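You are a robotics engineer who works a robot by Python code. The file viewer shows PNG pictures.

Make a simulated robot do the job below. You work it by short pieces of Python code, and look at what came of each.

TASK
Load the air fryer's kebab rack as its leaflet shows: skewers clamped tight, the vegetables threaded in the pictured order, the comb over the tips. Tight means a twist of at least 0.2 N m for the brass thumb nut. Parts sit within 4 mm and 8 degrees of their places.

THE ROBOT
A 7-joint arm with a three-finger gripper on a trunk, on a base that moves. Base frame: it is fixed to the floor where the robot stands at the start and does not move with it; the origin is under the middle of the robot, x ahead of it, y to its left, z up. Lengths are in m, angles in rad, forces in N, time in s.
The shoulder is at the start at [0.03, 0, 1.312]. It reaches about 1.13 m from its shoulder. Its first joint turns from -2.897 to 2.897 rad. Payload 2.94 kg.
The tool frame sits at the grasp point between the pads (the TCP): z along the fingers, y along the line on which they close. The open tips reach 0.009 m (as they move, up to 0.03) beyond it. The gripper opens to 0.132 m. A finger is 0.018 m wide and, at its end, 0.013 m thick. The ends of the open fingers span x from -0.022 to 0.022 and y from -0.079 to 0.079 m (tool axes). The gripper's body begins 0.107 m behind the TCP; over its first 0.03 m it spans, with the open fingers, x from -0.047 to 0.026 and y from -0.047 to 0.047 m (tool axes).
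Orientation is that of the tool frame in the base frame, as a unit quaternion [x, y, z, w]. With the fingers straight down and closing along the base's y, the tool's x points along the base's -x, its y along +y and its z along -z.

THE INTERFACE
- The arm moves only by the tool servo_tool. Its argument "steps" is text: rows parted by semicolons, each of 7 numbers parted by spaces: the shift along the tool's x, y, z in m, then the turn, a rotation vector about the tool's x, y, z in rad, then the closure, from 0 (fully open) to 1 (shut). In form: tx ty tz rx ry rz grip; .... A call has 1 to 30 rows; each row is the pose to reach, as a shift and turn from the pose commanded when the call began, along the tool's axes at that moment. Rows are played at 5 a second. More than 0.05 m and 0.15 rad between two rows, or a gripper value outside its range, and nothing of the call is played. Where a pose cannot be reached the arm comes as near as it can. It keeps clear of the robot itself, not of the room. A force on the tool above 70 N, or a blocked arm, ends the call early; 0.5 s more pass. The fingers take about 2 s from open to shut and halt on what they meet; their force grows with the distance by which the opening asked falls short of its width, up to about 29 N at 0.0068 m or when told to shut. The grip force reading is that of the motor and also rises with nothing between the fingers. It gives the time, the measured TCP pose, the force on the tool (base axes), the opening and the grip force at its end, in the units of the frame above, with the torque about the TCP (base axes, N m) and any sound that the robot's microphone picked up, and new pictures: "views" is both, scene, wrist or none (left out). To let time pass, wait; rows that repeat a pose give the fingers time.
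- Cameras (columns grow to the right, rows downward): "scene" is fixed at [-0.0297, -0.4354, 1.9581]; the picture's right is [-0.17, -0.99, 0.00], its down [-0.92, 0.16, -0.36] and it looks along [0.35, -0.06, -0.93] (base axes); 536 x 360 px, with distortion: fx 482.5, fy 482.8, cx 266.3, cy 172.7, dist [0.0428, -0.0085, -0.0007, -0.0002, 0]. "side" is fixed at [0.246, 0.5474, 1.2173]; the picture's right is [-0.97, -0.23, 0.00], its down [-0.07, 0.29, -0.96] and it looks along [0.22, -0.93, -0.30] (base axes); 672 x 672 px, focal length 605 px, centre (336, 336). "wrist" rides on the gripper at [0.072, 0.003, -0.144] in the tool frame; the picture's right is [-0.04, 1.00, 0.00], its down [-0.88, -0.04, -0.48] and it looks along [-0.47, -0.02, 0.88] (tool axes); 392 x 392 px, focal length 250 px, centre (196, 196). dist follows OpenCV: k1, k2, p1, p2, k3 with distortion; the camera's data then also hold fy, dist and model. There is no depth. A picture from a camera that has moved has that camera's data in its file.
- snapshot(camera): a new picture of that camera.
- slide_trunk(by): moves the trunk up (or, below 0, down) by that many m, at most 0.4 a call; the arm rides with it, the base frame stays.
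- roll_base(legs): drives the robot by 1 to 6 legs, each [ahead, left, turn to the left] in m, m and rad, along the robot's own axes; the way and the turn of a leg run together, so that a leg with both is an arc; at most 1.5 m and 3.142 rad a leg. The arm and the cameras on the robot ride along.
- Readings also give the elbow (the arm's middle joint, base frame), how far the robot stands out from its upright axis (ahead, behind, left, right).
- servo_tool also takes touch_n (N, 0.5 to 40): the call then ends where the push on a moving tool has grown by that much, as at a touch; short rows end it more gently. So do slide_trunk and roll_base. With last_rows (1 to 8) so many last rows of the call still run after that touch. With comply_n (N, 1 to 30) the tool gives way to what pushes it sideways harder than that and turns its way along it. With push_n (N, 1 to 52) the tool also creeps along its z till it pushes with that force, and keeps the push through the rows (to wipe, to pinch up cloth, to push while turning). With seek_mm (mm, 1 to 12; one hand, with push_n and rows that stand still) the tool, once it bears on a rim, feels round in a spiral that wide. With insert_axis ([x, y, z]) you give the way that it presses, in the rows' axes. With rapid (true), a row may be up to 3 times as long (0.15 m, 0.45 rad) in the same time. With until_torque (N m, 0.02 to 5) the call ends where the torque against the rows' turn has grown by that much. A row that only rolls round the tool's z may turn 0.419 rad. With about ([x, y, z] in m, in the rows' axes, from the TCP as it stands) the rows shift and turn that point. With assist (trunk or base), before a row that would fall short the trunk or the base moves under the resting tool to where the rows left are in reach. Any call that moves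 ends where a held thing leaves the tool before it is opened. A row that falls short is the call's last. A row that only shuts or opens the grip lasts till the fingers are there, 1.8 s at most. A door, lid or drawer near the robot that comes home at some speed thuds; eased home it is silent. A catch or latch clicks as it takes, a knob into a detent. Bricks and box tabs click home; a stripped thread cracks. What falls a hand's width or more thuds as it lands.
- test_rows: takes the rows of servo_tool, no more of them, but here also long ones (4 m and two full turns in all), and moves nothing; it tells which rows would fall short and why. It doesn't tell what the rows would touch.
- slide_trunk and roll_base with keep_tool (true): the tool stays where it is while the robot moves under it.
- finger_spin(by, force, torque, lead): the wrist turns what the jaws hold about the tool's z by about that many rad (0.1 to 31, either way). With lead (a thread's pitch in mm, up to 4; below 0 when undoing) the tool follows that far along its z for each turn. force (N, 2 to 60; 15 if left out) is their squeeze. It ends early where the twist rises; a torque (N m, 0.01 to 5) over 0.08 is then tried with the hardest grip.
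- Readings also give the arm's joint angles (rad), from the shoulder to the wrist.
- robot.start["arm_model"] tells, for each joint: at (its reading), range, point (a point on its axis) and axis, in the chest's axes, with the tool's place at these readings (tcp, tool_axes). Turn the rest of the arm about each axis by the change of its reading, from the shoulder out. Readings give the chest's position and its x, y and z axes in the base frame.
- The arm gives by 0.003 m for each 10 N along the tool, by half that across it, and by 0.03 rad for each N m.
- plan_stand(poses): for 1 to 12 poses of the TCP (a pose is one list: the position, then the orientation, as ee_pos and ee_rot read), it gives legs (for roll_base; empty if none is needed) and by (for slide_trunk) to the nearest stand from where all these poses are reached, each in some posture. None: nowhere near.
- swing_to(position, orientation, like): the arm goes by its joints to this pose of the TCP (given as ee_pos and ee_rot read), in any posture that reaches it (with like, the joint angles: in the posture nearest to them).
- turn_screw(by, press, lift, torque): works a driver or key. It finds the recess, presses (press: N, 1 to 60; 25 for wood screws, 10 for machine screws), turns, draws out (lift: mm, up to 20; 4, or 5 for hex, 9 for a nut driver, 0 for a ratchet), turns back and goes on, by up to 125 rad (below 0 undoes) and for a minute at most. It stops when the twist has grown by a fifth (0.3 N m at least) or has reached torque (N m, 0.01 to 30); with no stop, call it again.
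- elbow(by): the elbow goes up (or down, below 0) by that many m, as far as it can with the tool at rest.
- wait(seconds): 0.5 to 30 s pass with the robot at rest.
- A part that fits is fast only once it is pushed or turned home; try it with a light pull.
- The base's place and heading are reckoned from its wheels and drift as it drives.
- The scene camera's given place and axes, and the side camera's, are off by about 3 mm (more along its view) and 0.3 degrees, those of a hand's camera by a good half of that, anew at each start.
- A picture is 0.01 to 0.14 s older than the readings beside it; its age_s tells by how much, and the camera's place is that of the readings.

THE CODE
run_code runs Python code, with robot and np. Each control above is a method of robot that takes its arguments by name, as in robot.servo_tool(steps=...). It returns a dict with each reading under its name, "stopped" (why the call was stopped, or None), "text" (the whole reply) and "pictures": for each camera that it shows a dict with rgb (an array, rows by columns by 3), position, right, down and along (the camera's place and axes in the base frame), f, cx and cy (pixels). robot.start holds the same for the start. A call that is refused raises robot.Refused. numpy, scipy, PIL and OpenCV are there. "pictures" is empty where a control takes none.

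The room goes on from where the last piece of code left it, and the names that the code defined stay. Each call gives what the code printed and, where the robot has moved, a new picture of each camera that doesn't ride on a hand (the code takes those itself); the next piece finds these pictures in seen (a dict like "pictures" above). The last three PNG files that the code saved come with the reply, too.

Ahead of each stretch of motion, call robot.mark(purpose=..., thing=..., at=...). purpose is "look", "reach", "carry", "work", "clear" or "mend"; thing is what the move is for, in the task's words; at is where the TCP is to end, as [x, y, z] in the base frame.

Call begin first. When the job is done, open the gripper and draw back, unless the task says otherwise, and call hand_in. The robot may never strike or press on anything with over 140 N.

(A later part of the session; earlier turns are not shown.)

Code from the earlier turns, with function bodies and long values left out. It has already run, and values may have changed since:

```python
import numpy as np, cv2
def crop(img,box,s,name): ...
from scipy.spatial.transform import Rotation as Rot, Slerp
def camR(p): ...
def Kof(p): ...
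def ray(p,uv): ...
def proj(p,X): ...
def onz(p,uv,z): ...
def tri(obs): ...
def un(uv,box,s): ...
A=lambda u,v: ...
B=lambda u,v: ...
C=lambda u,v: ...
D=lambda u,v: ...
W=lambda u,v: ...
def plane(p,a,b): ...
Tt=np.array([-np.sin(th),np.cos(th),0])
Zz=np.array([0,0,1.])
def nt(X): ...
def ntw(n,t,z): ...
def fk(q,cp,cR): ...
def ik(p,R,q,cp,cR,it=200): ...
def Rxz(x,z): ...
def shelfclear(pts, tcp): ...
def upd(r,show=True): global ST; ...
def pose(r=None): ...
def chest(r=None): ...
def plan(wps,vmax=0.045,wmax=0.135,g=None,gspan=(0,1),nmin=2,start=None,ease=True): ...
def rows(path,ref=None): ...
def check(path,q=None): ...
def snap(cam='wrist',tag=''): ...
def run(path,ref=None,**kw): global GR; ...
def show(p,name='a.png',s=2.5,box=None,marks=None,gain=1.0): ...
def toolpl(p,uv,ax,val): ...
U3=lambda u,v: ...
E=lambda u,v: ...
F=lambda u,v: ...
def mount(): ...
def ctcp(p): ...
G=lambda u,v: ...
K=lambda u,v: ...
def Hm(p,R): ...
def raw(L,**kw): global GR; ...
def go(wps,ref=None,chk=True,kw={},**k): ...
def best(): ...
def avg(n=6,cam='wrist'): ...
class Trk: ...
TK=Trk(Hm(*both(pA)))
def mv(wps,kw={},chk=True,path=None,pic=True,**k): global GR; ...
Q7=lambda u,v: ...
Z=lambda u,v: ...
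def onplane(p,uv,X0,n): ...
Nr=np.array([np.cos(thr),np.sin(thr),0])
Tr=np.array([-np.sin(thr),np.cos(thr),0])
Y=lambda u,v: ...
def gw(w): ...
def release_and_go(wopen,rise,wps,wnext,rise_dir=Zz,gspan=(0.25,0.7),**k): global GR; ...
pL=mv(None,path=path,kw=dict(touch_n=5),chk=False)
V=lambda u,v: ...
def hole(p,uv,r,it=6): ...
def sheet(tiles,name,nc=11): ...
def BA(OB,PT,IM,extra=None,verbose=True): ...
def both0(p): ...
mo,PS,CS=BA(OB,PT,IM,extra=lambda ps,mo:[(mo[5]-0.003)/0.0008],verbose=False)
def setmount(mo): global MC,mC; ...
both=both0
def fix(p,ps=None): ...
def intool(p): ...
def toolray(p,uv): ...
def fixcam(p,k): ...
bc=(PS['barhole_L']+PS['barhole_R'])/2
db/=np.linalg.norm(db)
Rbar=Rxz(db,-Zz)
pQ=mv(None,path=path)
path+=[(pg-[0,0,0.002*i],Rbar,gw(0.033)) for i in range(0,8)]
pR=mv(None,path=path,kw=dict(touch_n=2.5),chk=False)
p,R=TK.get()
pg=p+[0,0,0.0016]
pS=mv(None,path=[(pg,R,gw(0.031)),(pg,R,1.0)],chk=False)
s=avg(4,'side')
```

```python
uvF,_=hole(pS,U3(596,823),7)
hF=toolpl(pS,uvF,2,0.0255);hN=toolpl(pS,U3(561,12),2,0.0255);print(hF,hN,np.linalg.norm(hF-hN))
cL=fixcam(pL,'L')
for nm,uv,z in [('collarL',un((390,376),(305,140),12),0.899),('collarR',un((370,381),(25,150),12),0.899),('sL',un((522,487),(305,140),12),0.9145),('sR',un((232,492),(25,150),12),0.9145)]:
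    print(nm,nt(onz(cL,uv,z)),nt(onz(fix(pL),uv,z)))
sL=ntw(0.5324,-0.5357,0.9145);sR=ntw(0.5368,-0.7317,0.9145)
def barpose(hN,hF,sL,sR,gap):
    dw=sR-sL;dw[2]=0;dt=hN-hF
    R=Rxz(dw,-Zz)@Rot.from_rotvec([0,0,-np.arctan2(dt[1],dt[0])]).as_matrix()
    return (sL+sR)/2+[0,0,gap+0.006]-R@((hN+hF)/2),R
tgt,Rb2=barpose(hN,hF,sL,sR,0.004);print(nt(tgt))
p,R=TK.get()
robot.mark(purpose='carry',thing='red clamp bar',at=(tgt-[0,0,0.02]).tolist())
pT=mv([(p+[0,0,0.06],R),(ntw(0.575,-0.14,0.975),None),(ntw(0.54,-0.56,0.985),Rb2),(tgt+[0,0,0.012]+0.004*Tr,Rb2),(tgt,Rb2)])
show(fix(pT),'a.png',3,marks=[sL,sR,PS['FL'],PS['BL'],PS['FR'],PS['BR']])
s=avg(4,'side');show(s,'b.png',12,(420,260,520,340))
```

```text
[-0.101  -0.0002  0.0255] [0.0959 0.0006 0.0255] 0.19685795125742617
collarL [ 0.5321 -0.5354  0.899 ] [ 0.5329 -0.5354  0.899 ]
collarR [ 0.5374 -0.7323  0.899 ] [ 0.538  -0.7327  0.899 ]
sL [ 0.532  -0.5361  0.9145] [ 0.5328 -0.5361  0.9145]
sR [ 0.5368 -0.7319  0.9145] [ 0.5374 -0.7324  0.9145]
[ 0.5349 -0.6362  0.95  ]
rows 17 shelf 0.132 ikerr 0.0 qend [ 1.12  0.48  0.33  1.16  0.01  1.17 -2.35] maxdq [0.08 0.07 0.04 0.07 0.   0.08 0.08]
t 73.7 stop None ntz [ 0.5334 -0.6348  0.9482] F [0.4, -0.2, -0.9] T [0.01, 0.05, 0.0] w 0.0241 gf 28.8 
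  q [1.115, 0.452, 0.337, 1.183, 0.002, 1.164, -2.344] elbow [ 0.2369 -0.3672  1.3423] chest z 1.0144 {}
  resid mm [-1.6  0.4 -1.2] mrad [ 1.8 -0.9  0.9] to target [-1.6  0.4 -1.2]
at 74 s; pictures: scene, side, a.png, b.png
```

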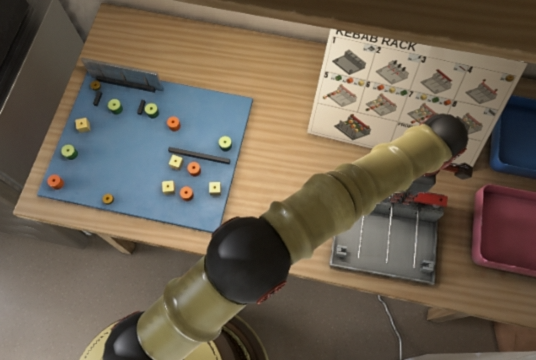

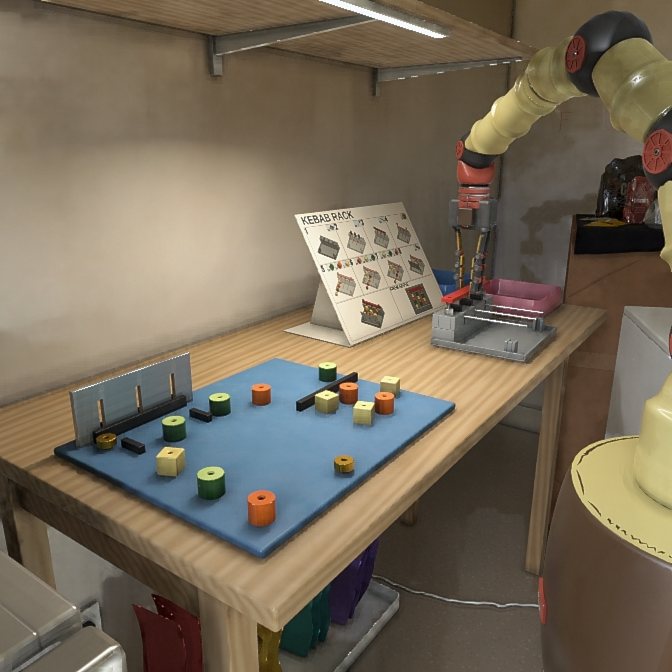

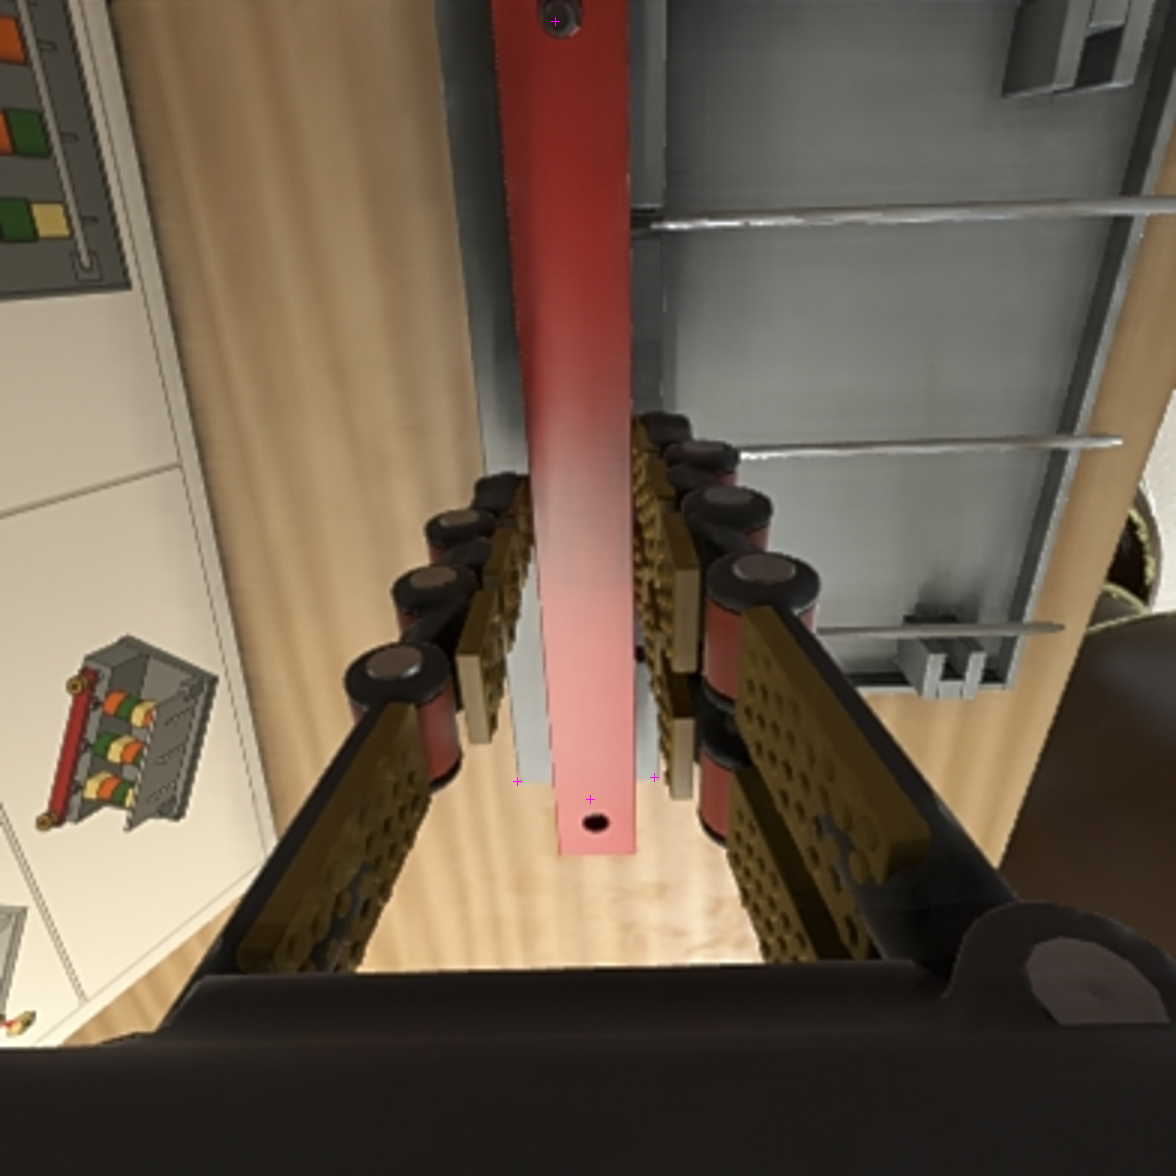

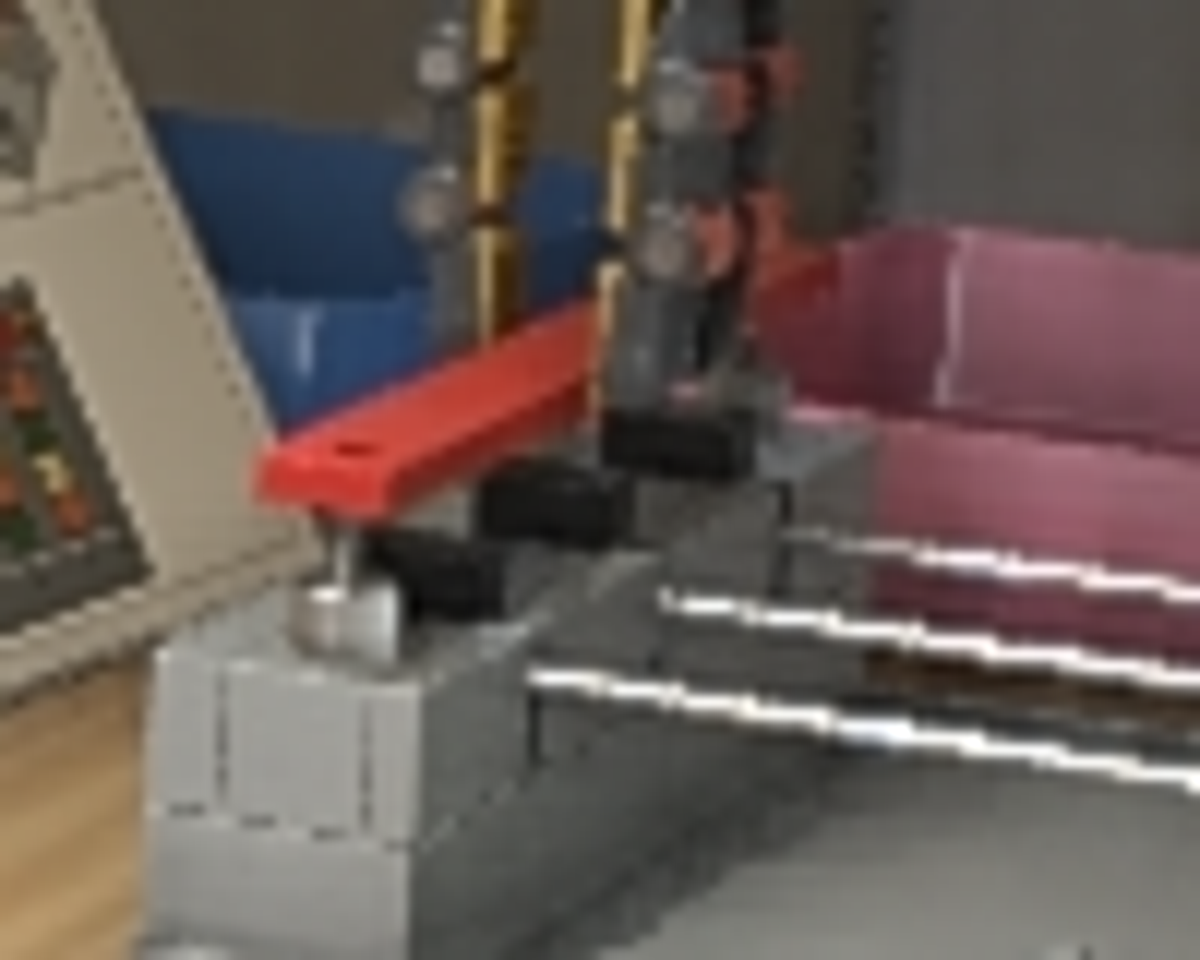

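```python
show(pT,'a.png',14,(140,0,230,40),gain=2.5)
show(pT,'b.png',14,(160,235,235,295),gain=1.2)
```

```text
at 74 s; pictures: a.png, b.png
```

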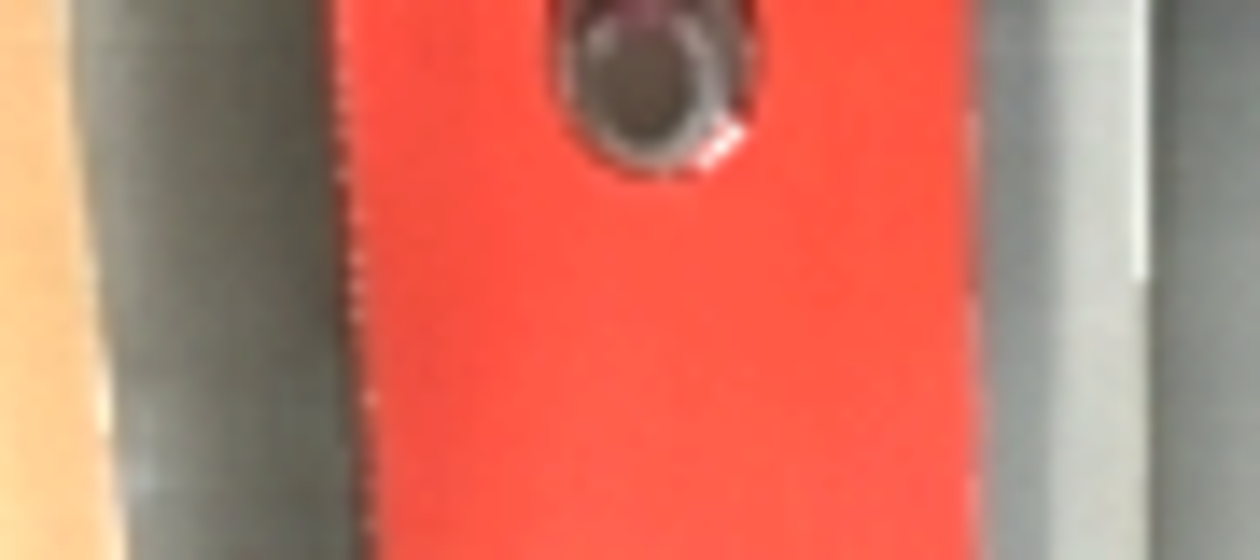

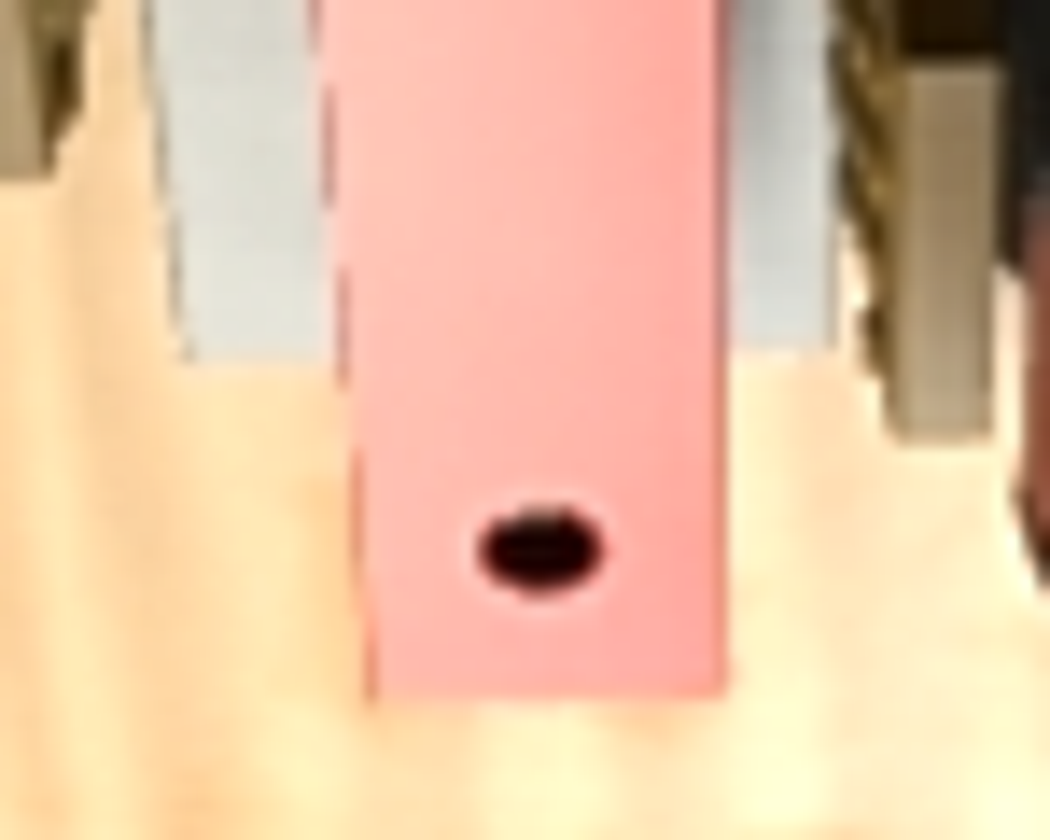

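```python
tpz=both(pT)[0][2]
a1=lambda u,v:un((u,v),(140,0),14);b1=lambda u,v:un((u,v),(160,235),14)
st=toolpl(pT,a1(640,85),2,tpz-0.9145);hn=toolpl(pT,a1(656,55),2,0.0255);hf=toolpl(pT,b1(541,552),2,0.0255)
bl=toolpl(pT,b1(186,361),2,tpz-0.887);fl=toolpl(pT,b1(833,349),2,tpz-0.887)
e1=toolpl(pT,a1(75,20),2,tpz-0.887);e2=toolpl(pT,a1(1150,20),2,tpz-0.887)
print('stud',st,'hole',hn,'far hole',hf,'\nblock far',bl,fl,(bl+fl)/2,'\nblock near',e1,e2,(e1+e2)/2)
print('stud rel. block middle from pL', (sL-(PS['FL']+PS['BL'])/2)@Nr,(sR-(PS['FR']+PS['BR'])/2)@Nr,(sL-(PS['FL']+PS['BL'])/2)@Tr)
```

```text
stud [ 0.0965 -0.0004  0.0343] hole [0.096  0.0005 0.0255] far hole [-0.101  -0.0003  0.0255] 
block far [-0.1173 -0.0277  0.0618] [-0.118   0.0216  0.0618] [-0.1177 -0.0031  0.0618] 
block near [ 0.1043 -0.0272  0.0618] [0.1023 0.0224 0.0618] [ 0.1033 -0.0024  0.0618]
stud rel. block middle from pL -0.0022734958671082345 -0.004340951996863879 -0.017065997673371525
at 74 s; pictures: none, as the robot has not moved
```

```python
p,R=TK.get()
p1_=p+R@np.array([0.0005,-0.0007,0.001])
path=[(p1_,R,1.0)]+[(p1_+[0,0,-0.004*i],R,1.0) for i in range(1,7)]
pU=mv(None,path=path,kw=dict(touch_n=4),chk=False)
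show(pU,'a.png',3)
s=avg(4,'side');show(s,'b.png',12,(420,260,520,340))
```

```text
t 75.5 stop stopped in row 7: the force on the tool changed by as much as was asked; the commanded pose now lies on the row's line, as far along as the tool got ntz [ 0.5363 -0.6373  0.9321] F [0.5, -1.2, -0.2] T [-0.04, 0.01, 0.01] w 0.0241 gf 29.0 
  q [1.114, 0.463, 0.349, 1.189, 0.002, 1.136, -2.344] elbow [ 0.2439 -0.3667  1.3391] chest z 1.0144 {}
   ["stopped in row 7: the force on the tool changed by as much as was asked; the commanded pose now lies on the row's line, as far along as the tool got"]
  resid mm [0. 0. 0.] mrad [-1.9 -0.5  2.3] to target [ 1.6 -0.3  8.4]
at 76 s; pictures: scene, side, a.png, b.png
```

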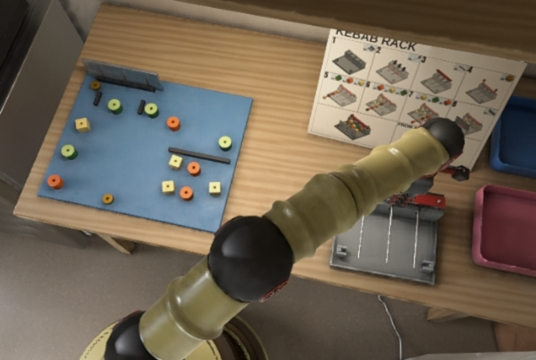

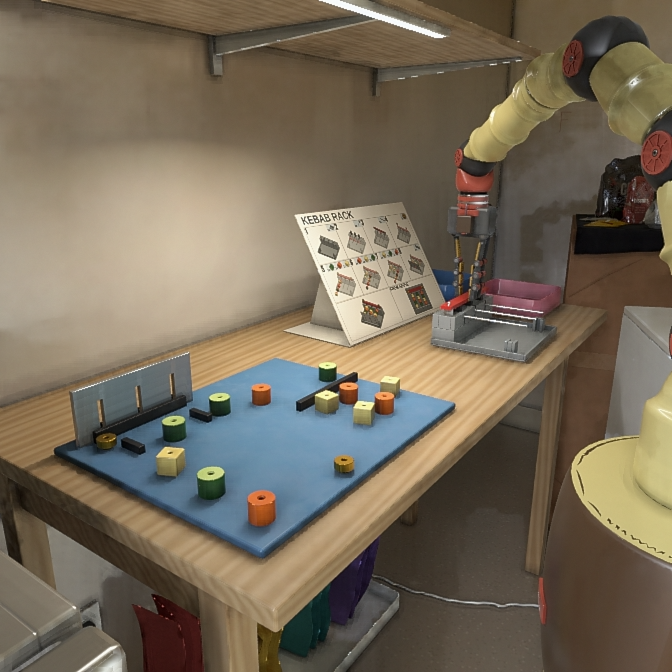

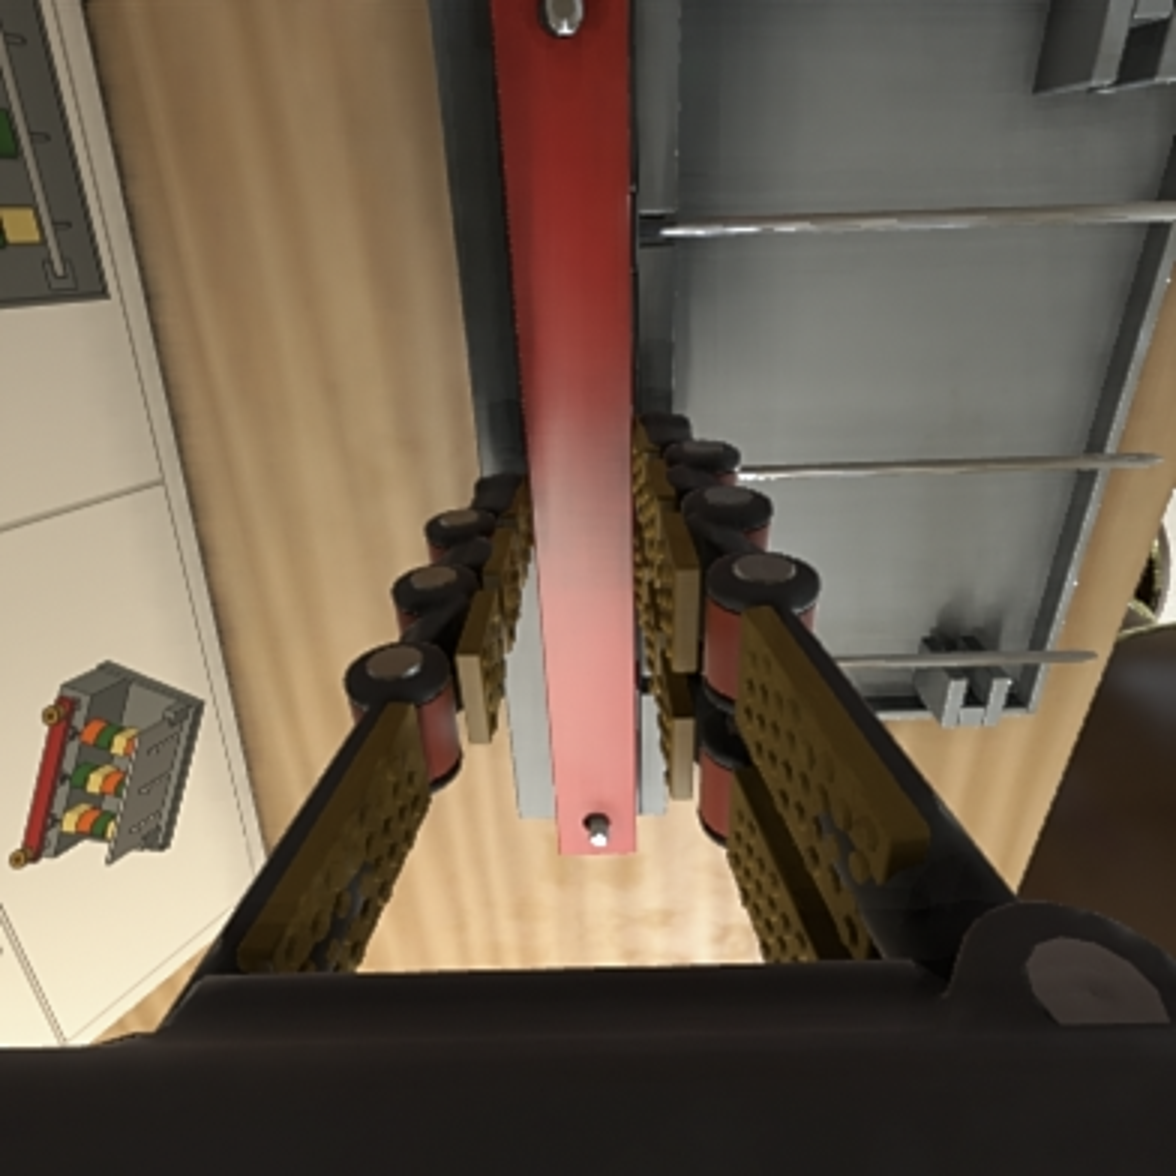

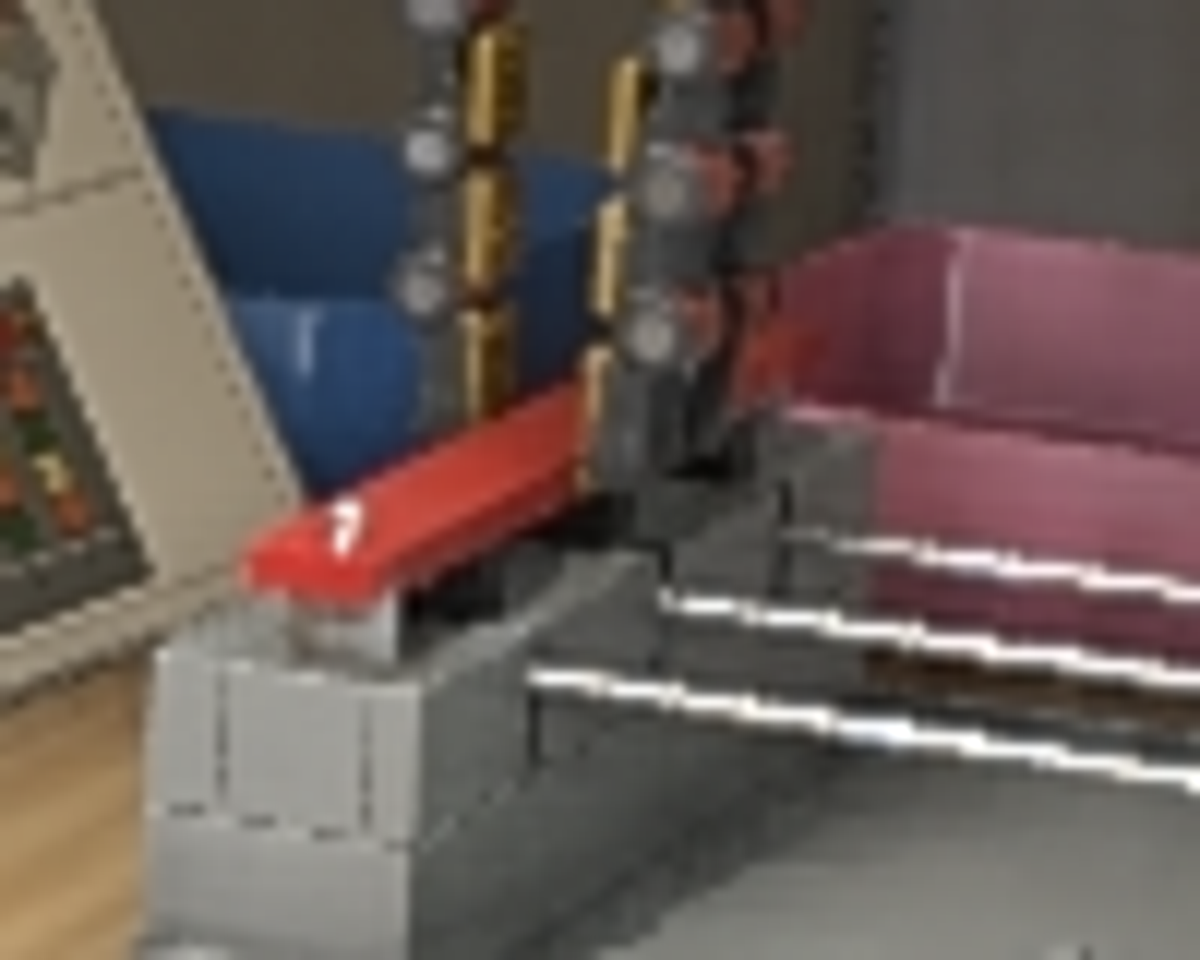

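```python
BARSEAT=(pU,both(pU))
Rn=Rxz(-Tt,-Zz)
n1=PS['nut1']
path=release_and_go(0.031,0.04,[(ntw(0.51,-0.52,0.98),None),(ntw(0.42,-0.06,0.95),Rn),(np.r_[n1[:2],0.895],Rn)],0.040)
robot.mark(purpose='reach',thing='first brass thumb nut',at=[float(n1[0]),float(n1[1]),0.865])
pV=mv(None,path=path)
show(fix(pV),'a.png',8,(130,90,260,220),marks=[n1])
s=avg(4,'side');show(s,'b.png',10,(300,410,400,490))
```

```text
rows 19 shelf 0.155 ikerr 0.0 qend [-0.12 -0.14  0.59  1.89 -0.    0.8  -1.08] maxdq [0.11 0.1  0.04 0.11 0.   0.05 0.11]
t 81.1 stop None ntz [0.4077 0.0334 0.8982] F [0.0, 0.8, 0.5] T [-0.01, -0.04, 0.03] w 0.04 gf 0.1 
  q [-0.122, -0.141, 0.579, 1.894, 0.002, 0.81, -1.079] elbow [ 0.1152 -0.1207  1.42  ] chest z 1.0147 {}
  resid mm [-1.6 -1.5  2.6] mrad [ 1.3  2.3 -2.2] to target [-1.6 -1.5  2.6]
at 81 s; pictures: scene, side, a.png, b.png
```

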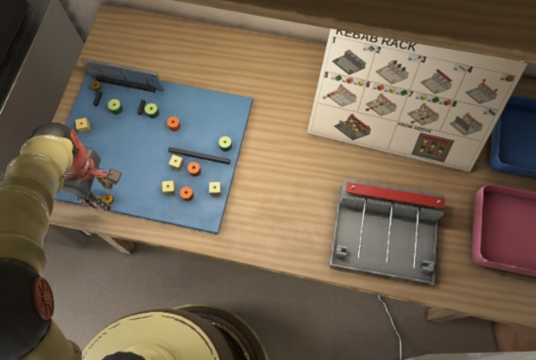

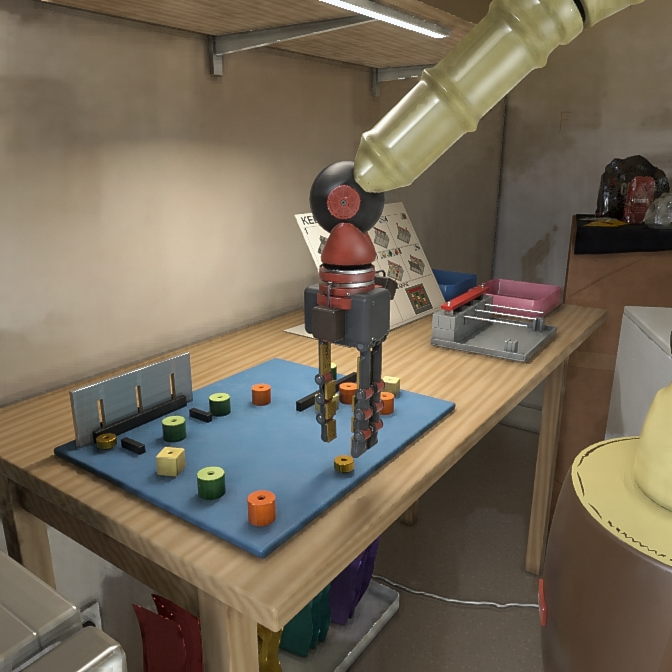

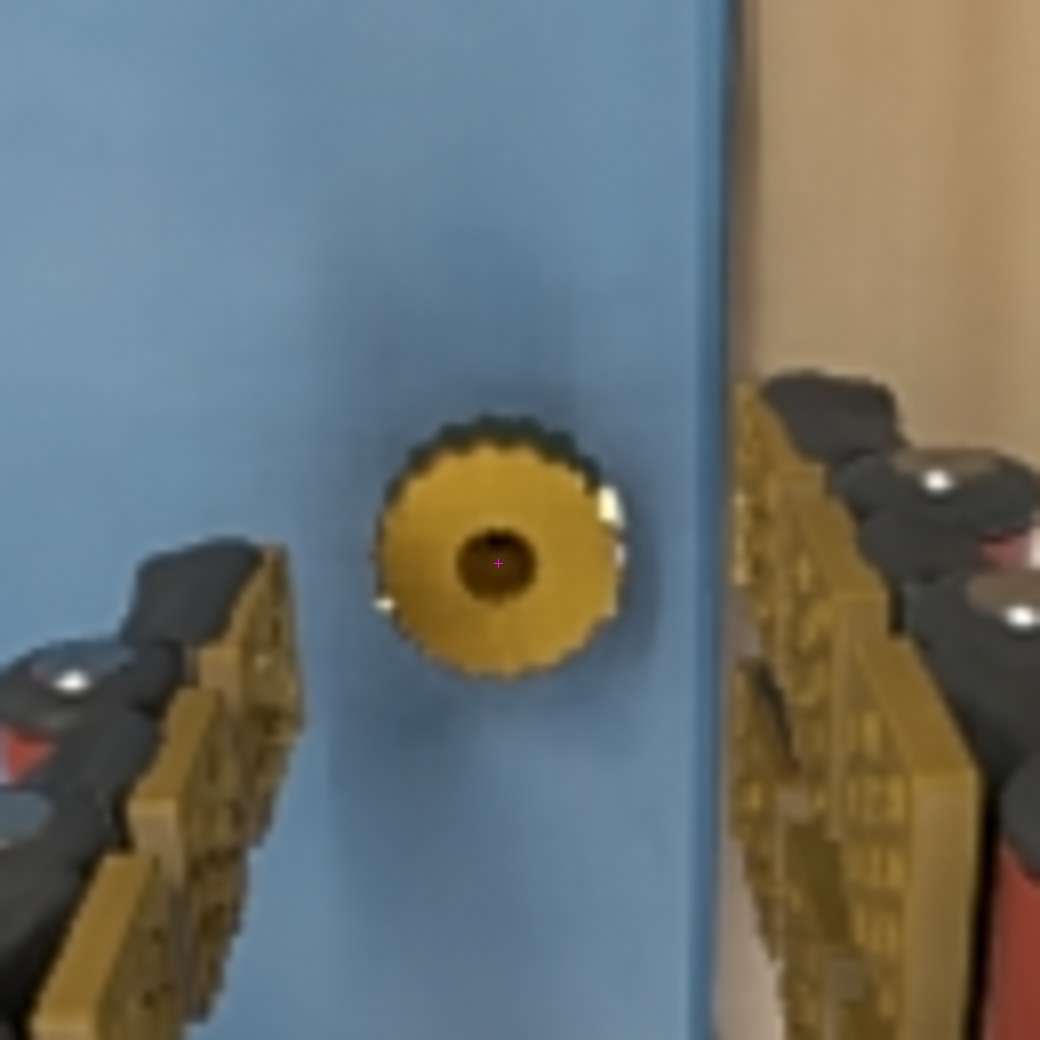

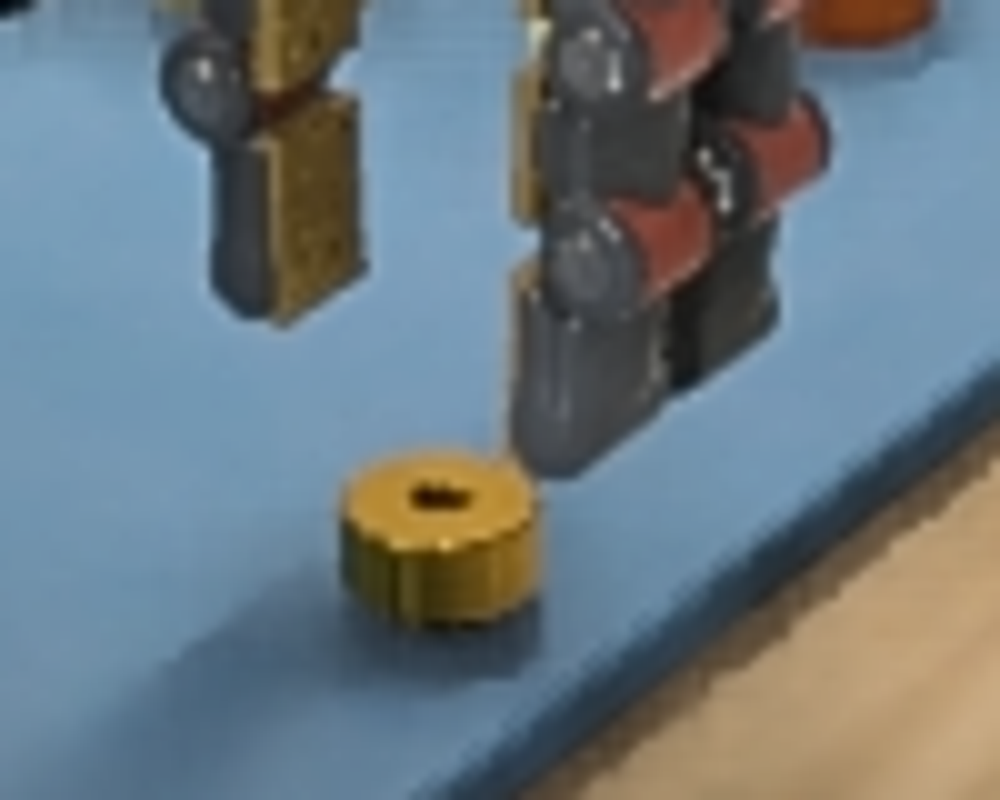

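```python
V=lambda u,v:un((u,v),(130,90),8)
tpz=both(pV)[0][2]
c=toolpl(pV,V(498,562),2,tpz-0.846);print(c)
p,R=TK.get();pg=p+R@np.array([c[0],c[1],0]);pg[2]=p[2]-(tpz-0.8652)
path=plan([(pg,R)],start=(p,R),vmax=0.012,g=gw(0.033))+[(pg,R,1.0)]
pW=mv(None,path=path,chk=False)
show(pW,'a.png',12,(155,125,235,205),gain=1.3)
s=avg(4,'side');show(s,'b.png',10,(300,410,400,490))
```

```text
[-0.0013 -0.0017  0.0516]
t 83.1 stop None ntz [0.4105 0.0376 0.8645] F [0.3, 0.4, 0.2] T [-0.01, 0.02, 0.01] w 0.0242 gf 28.4 
  q [-0.124, -0.101, 0.616, 1.888, 0.005, 0.738, -1.079] elbow [ 0.1365 -0.1134  1.4118] chest z 1.0147 {}
  resid mm [ 1.1  2.1 -0.4] mrad [-0.2  2.6 -4.2] to target [ 1.1  2.1 -0.4]
at 83 s; pictures: scene, side, a.png, b.png
```

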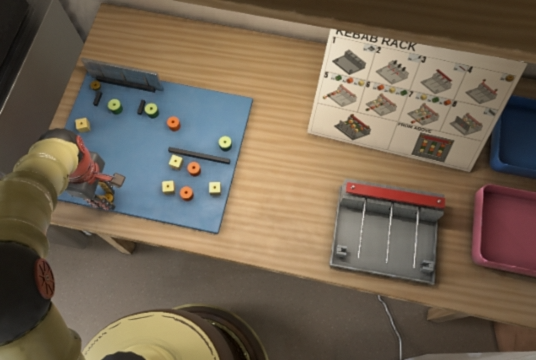

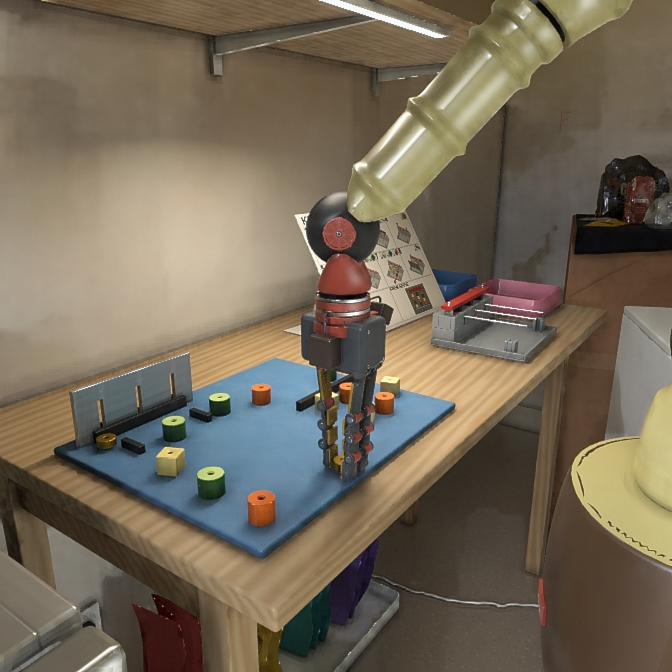

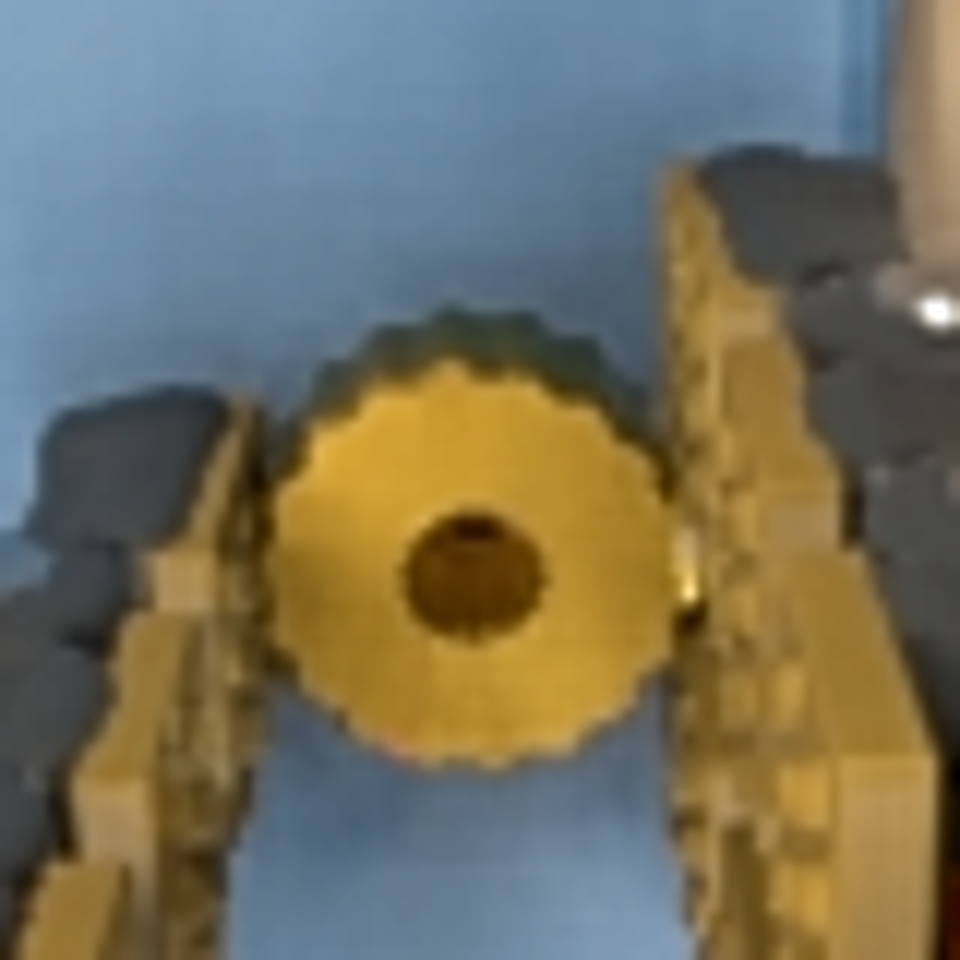

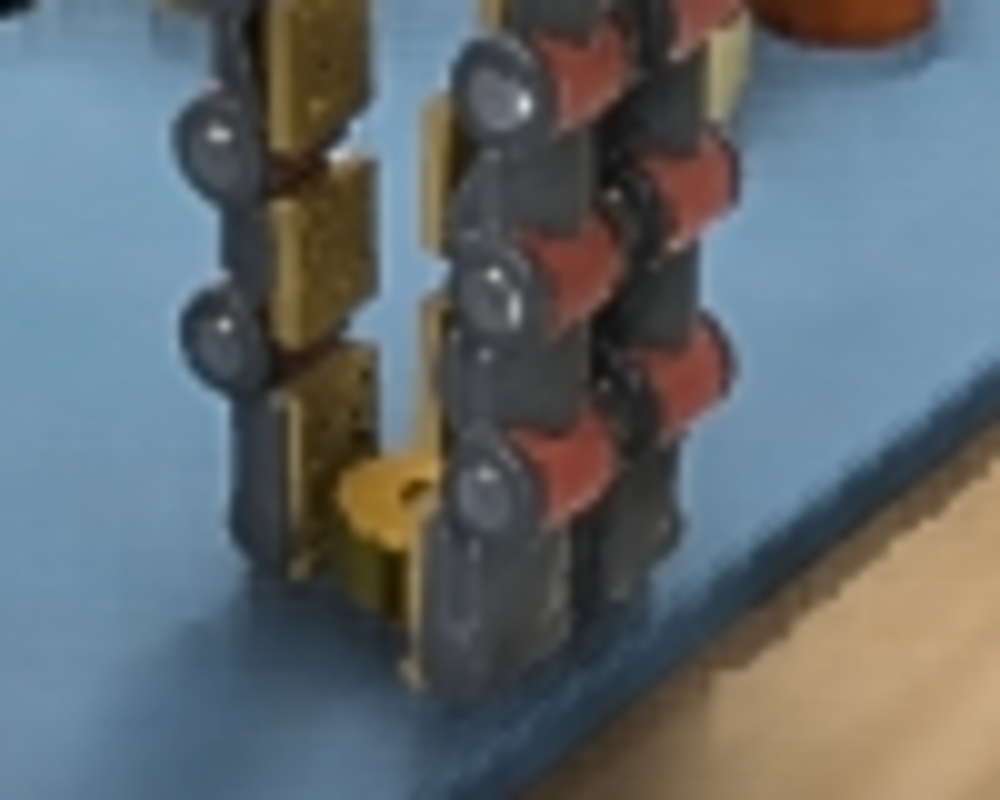

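```python
nh=toolpl(pW,un((474,574),(155,125),12),2,0.0188);print(nh)
Rn1=Rxz(-Tr,-Zz)@Rot.from_rotvec([0,0,-0.45]).as_matrix()
tgt=sL+[0,0,0.006]-Rn1@np.array([nh[0]+0.016,nh[1],0.0328])
p,R=TK.get()
robot.mark(purpose='carry',thing='first brass thumb nut',at=(sL+[0,0,0.032]).tolist())
pX=mv([(p+[0,0,0.05],R),(ntw(0.44,-0.10,0.96),None),(tgt+0.07*Tr+[0,0,0.015],Rn1),(tgt,Rn1)])
show(fix(pX),'a.png',10,(145,95,245,205),marks=[sL],gain=1.3)
```

```text
[0.0016 0.0005 0.0188]
rows 16 shelf 0.158 ikerr 0.0 qend [ 0.99  0.26  0.41  1.4   0.01  1.07 -2.67] maxdq [0.1  0.06 0.05 0.06 0.   0.09 0.14]
t 87.4 stop None ntz [ 0.5249 -0.5192  0.9544] F [-0.5, 0.7, -0.2] T [0.01, 0.0, 0.01] w 0.0242 gf 28.7 
  q [0.984, 0.232, 0.412, 1.424, -0.002, 1.066, -2.648] elbow [ 0.2097 -0.2971  1.3881] chest z 1.015 {}
  resid mm [-0.9 -0.1  0.5] mrad [-4.1 -0.3 -6.3] to target [-0.9 -0.1  0.5]
at 87 s; pictures: scene, side, a.png
```

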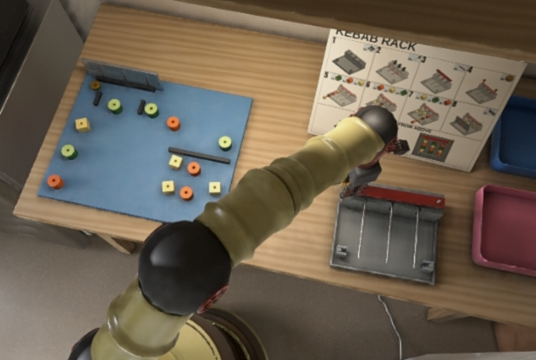

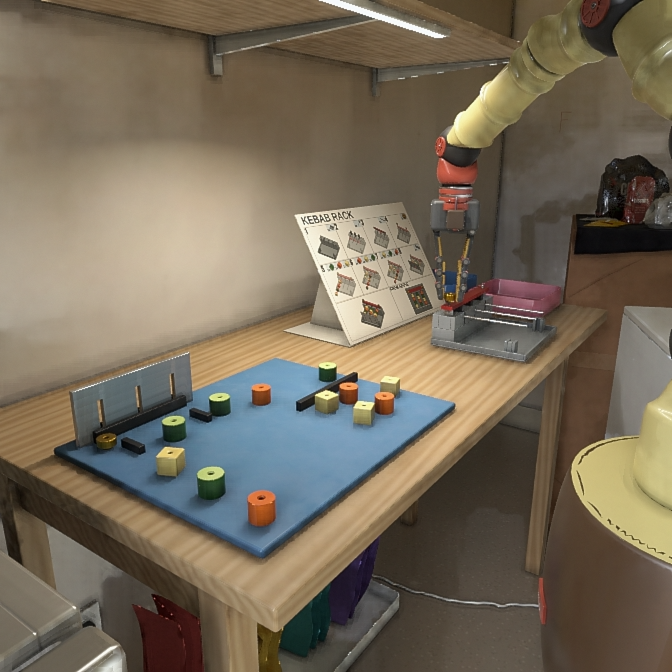

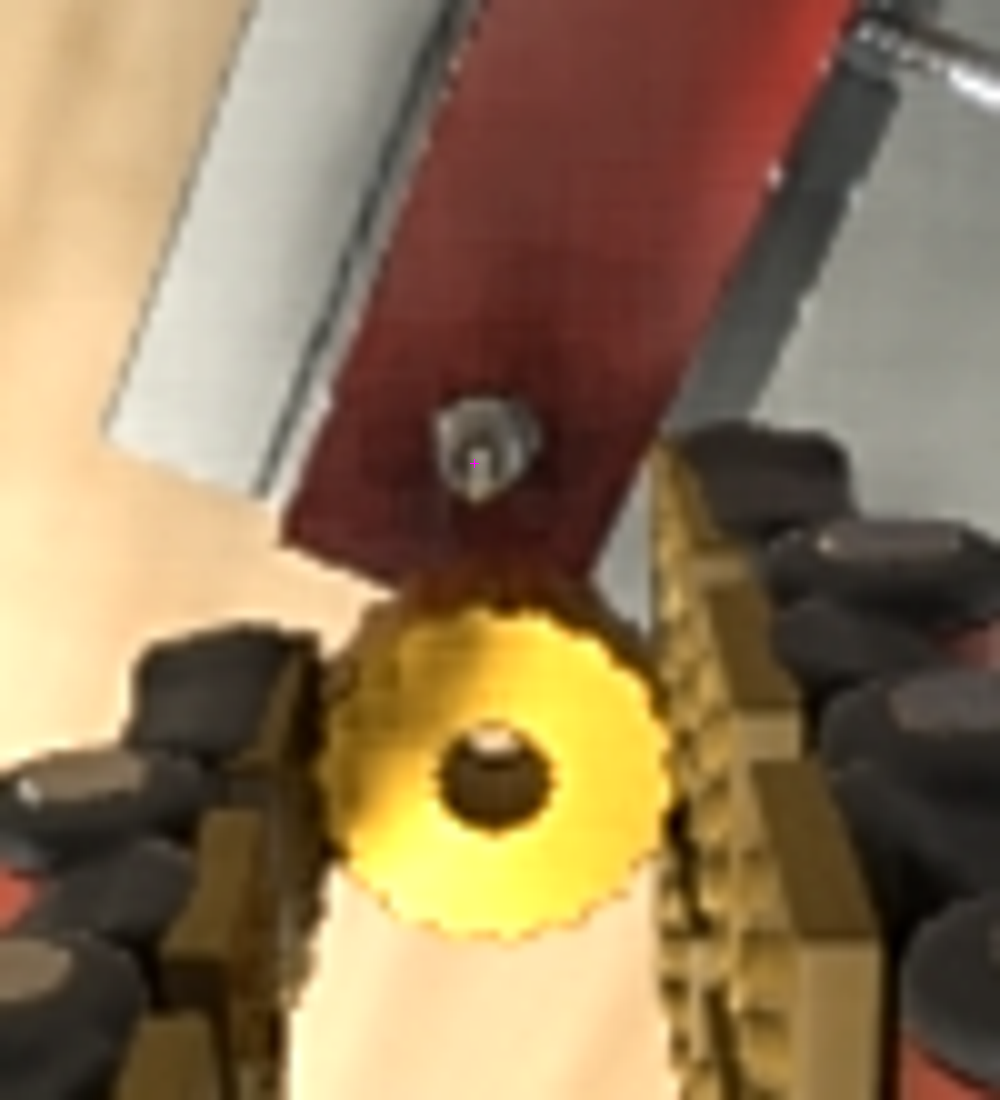

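```python
X10=lambda u,v:un((u,v),(145,95),10)
tpz=both(pX)[0][2]
st=toolpl(pX,X10(480,466),2,tpz-0.9145);nh=toolpl(pX,X10(496,776),2,0.0188);print(st,nh)
p,R=TK.get();p1_=p+R@np.array([st[0]-nh[0],st[1]-nh[1],0.003])
path=[((p+p1_)/2+[0,0,0.001],R,1.0),(p1_,R,1.0)]+[(p1_+[0,0,-0.002*i],R,1.0) for i in range(1,8)]
pY=mv(None,path=path,kw=dict(touch_n=3),chk=False)
show(fix(pY),'a.png',10,(145,95,245,205),marks=[sL],gain=1.3)
s=avg(4,'side');show(s,'b.png',14,(420,270,490,335))
```

```text
[ 0.0176 -0.0001  0.0393] [0.0017 0.0006 0.0188]
t 89.2 stop stopped in row 5: the force on the tool changed by as much as was asked; the commanded pose now lies on the row's line, as far along as the tool got ntz [ 0.5325 -0.5346  0.9474] F [-1.5, -1.4, -0.9] T [-0.04, 0.0, 0.03] w 0.0242 gf 28.8 
  q [0.995, 0.274, 0.405, 1.386, -0.003, 1.07, -2.656] elbow [ 0.2171 -0.3082  1.3794] chest z 1.015 {}
   ["stopped in row 5: the force on the tool changed by as much as was asked; the commanded pose now lies on the row's line, as far along as the tool got"]
  resid mm [0. 0. 0.] mrad [-3.9  1.2 -5.8] to target [ 0.3 -1.2 10.7]
at 89 s; pictures: scene, side, a.png, b.png
```

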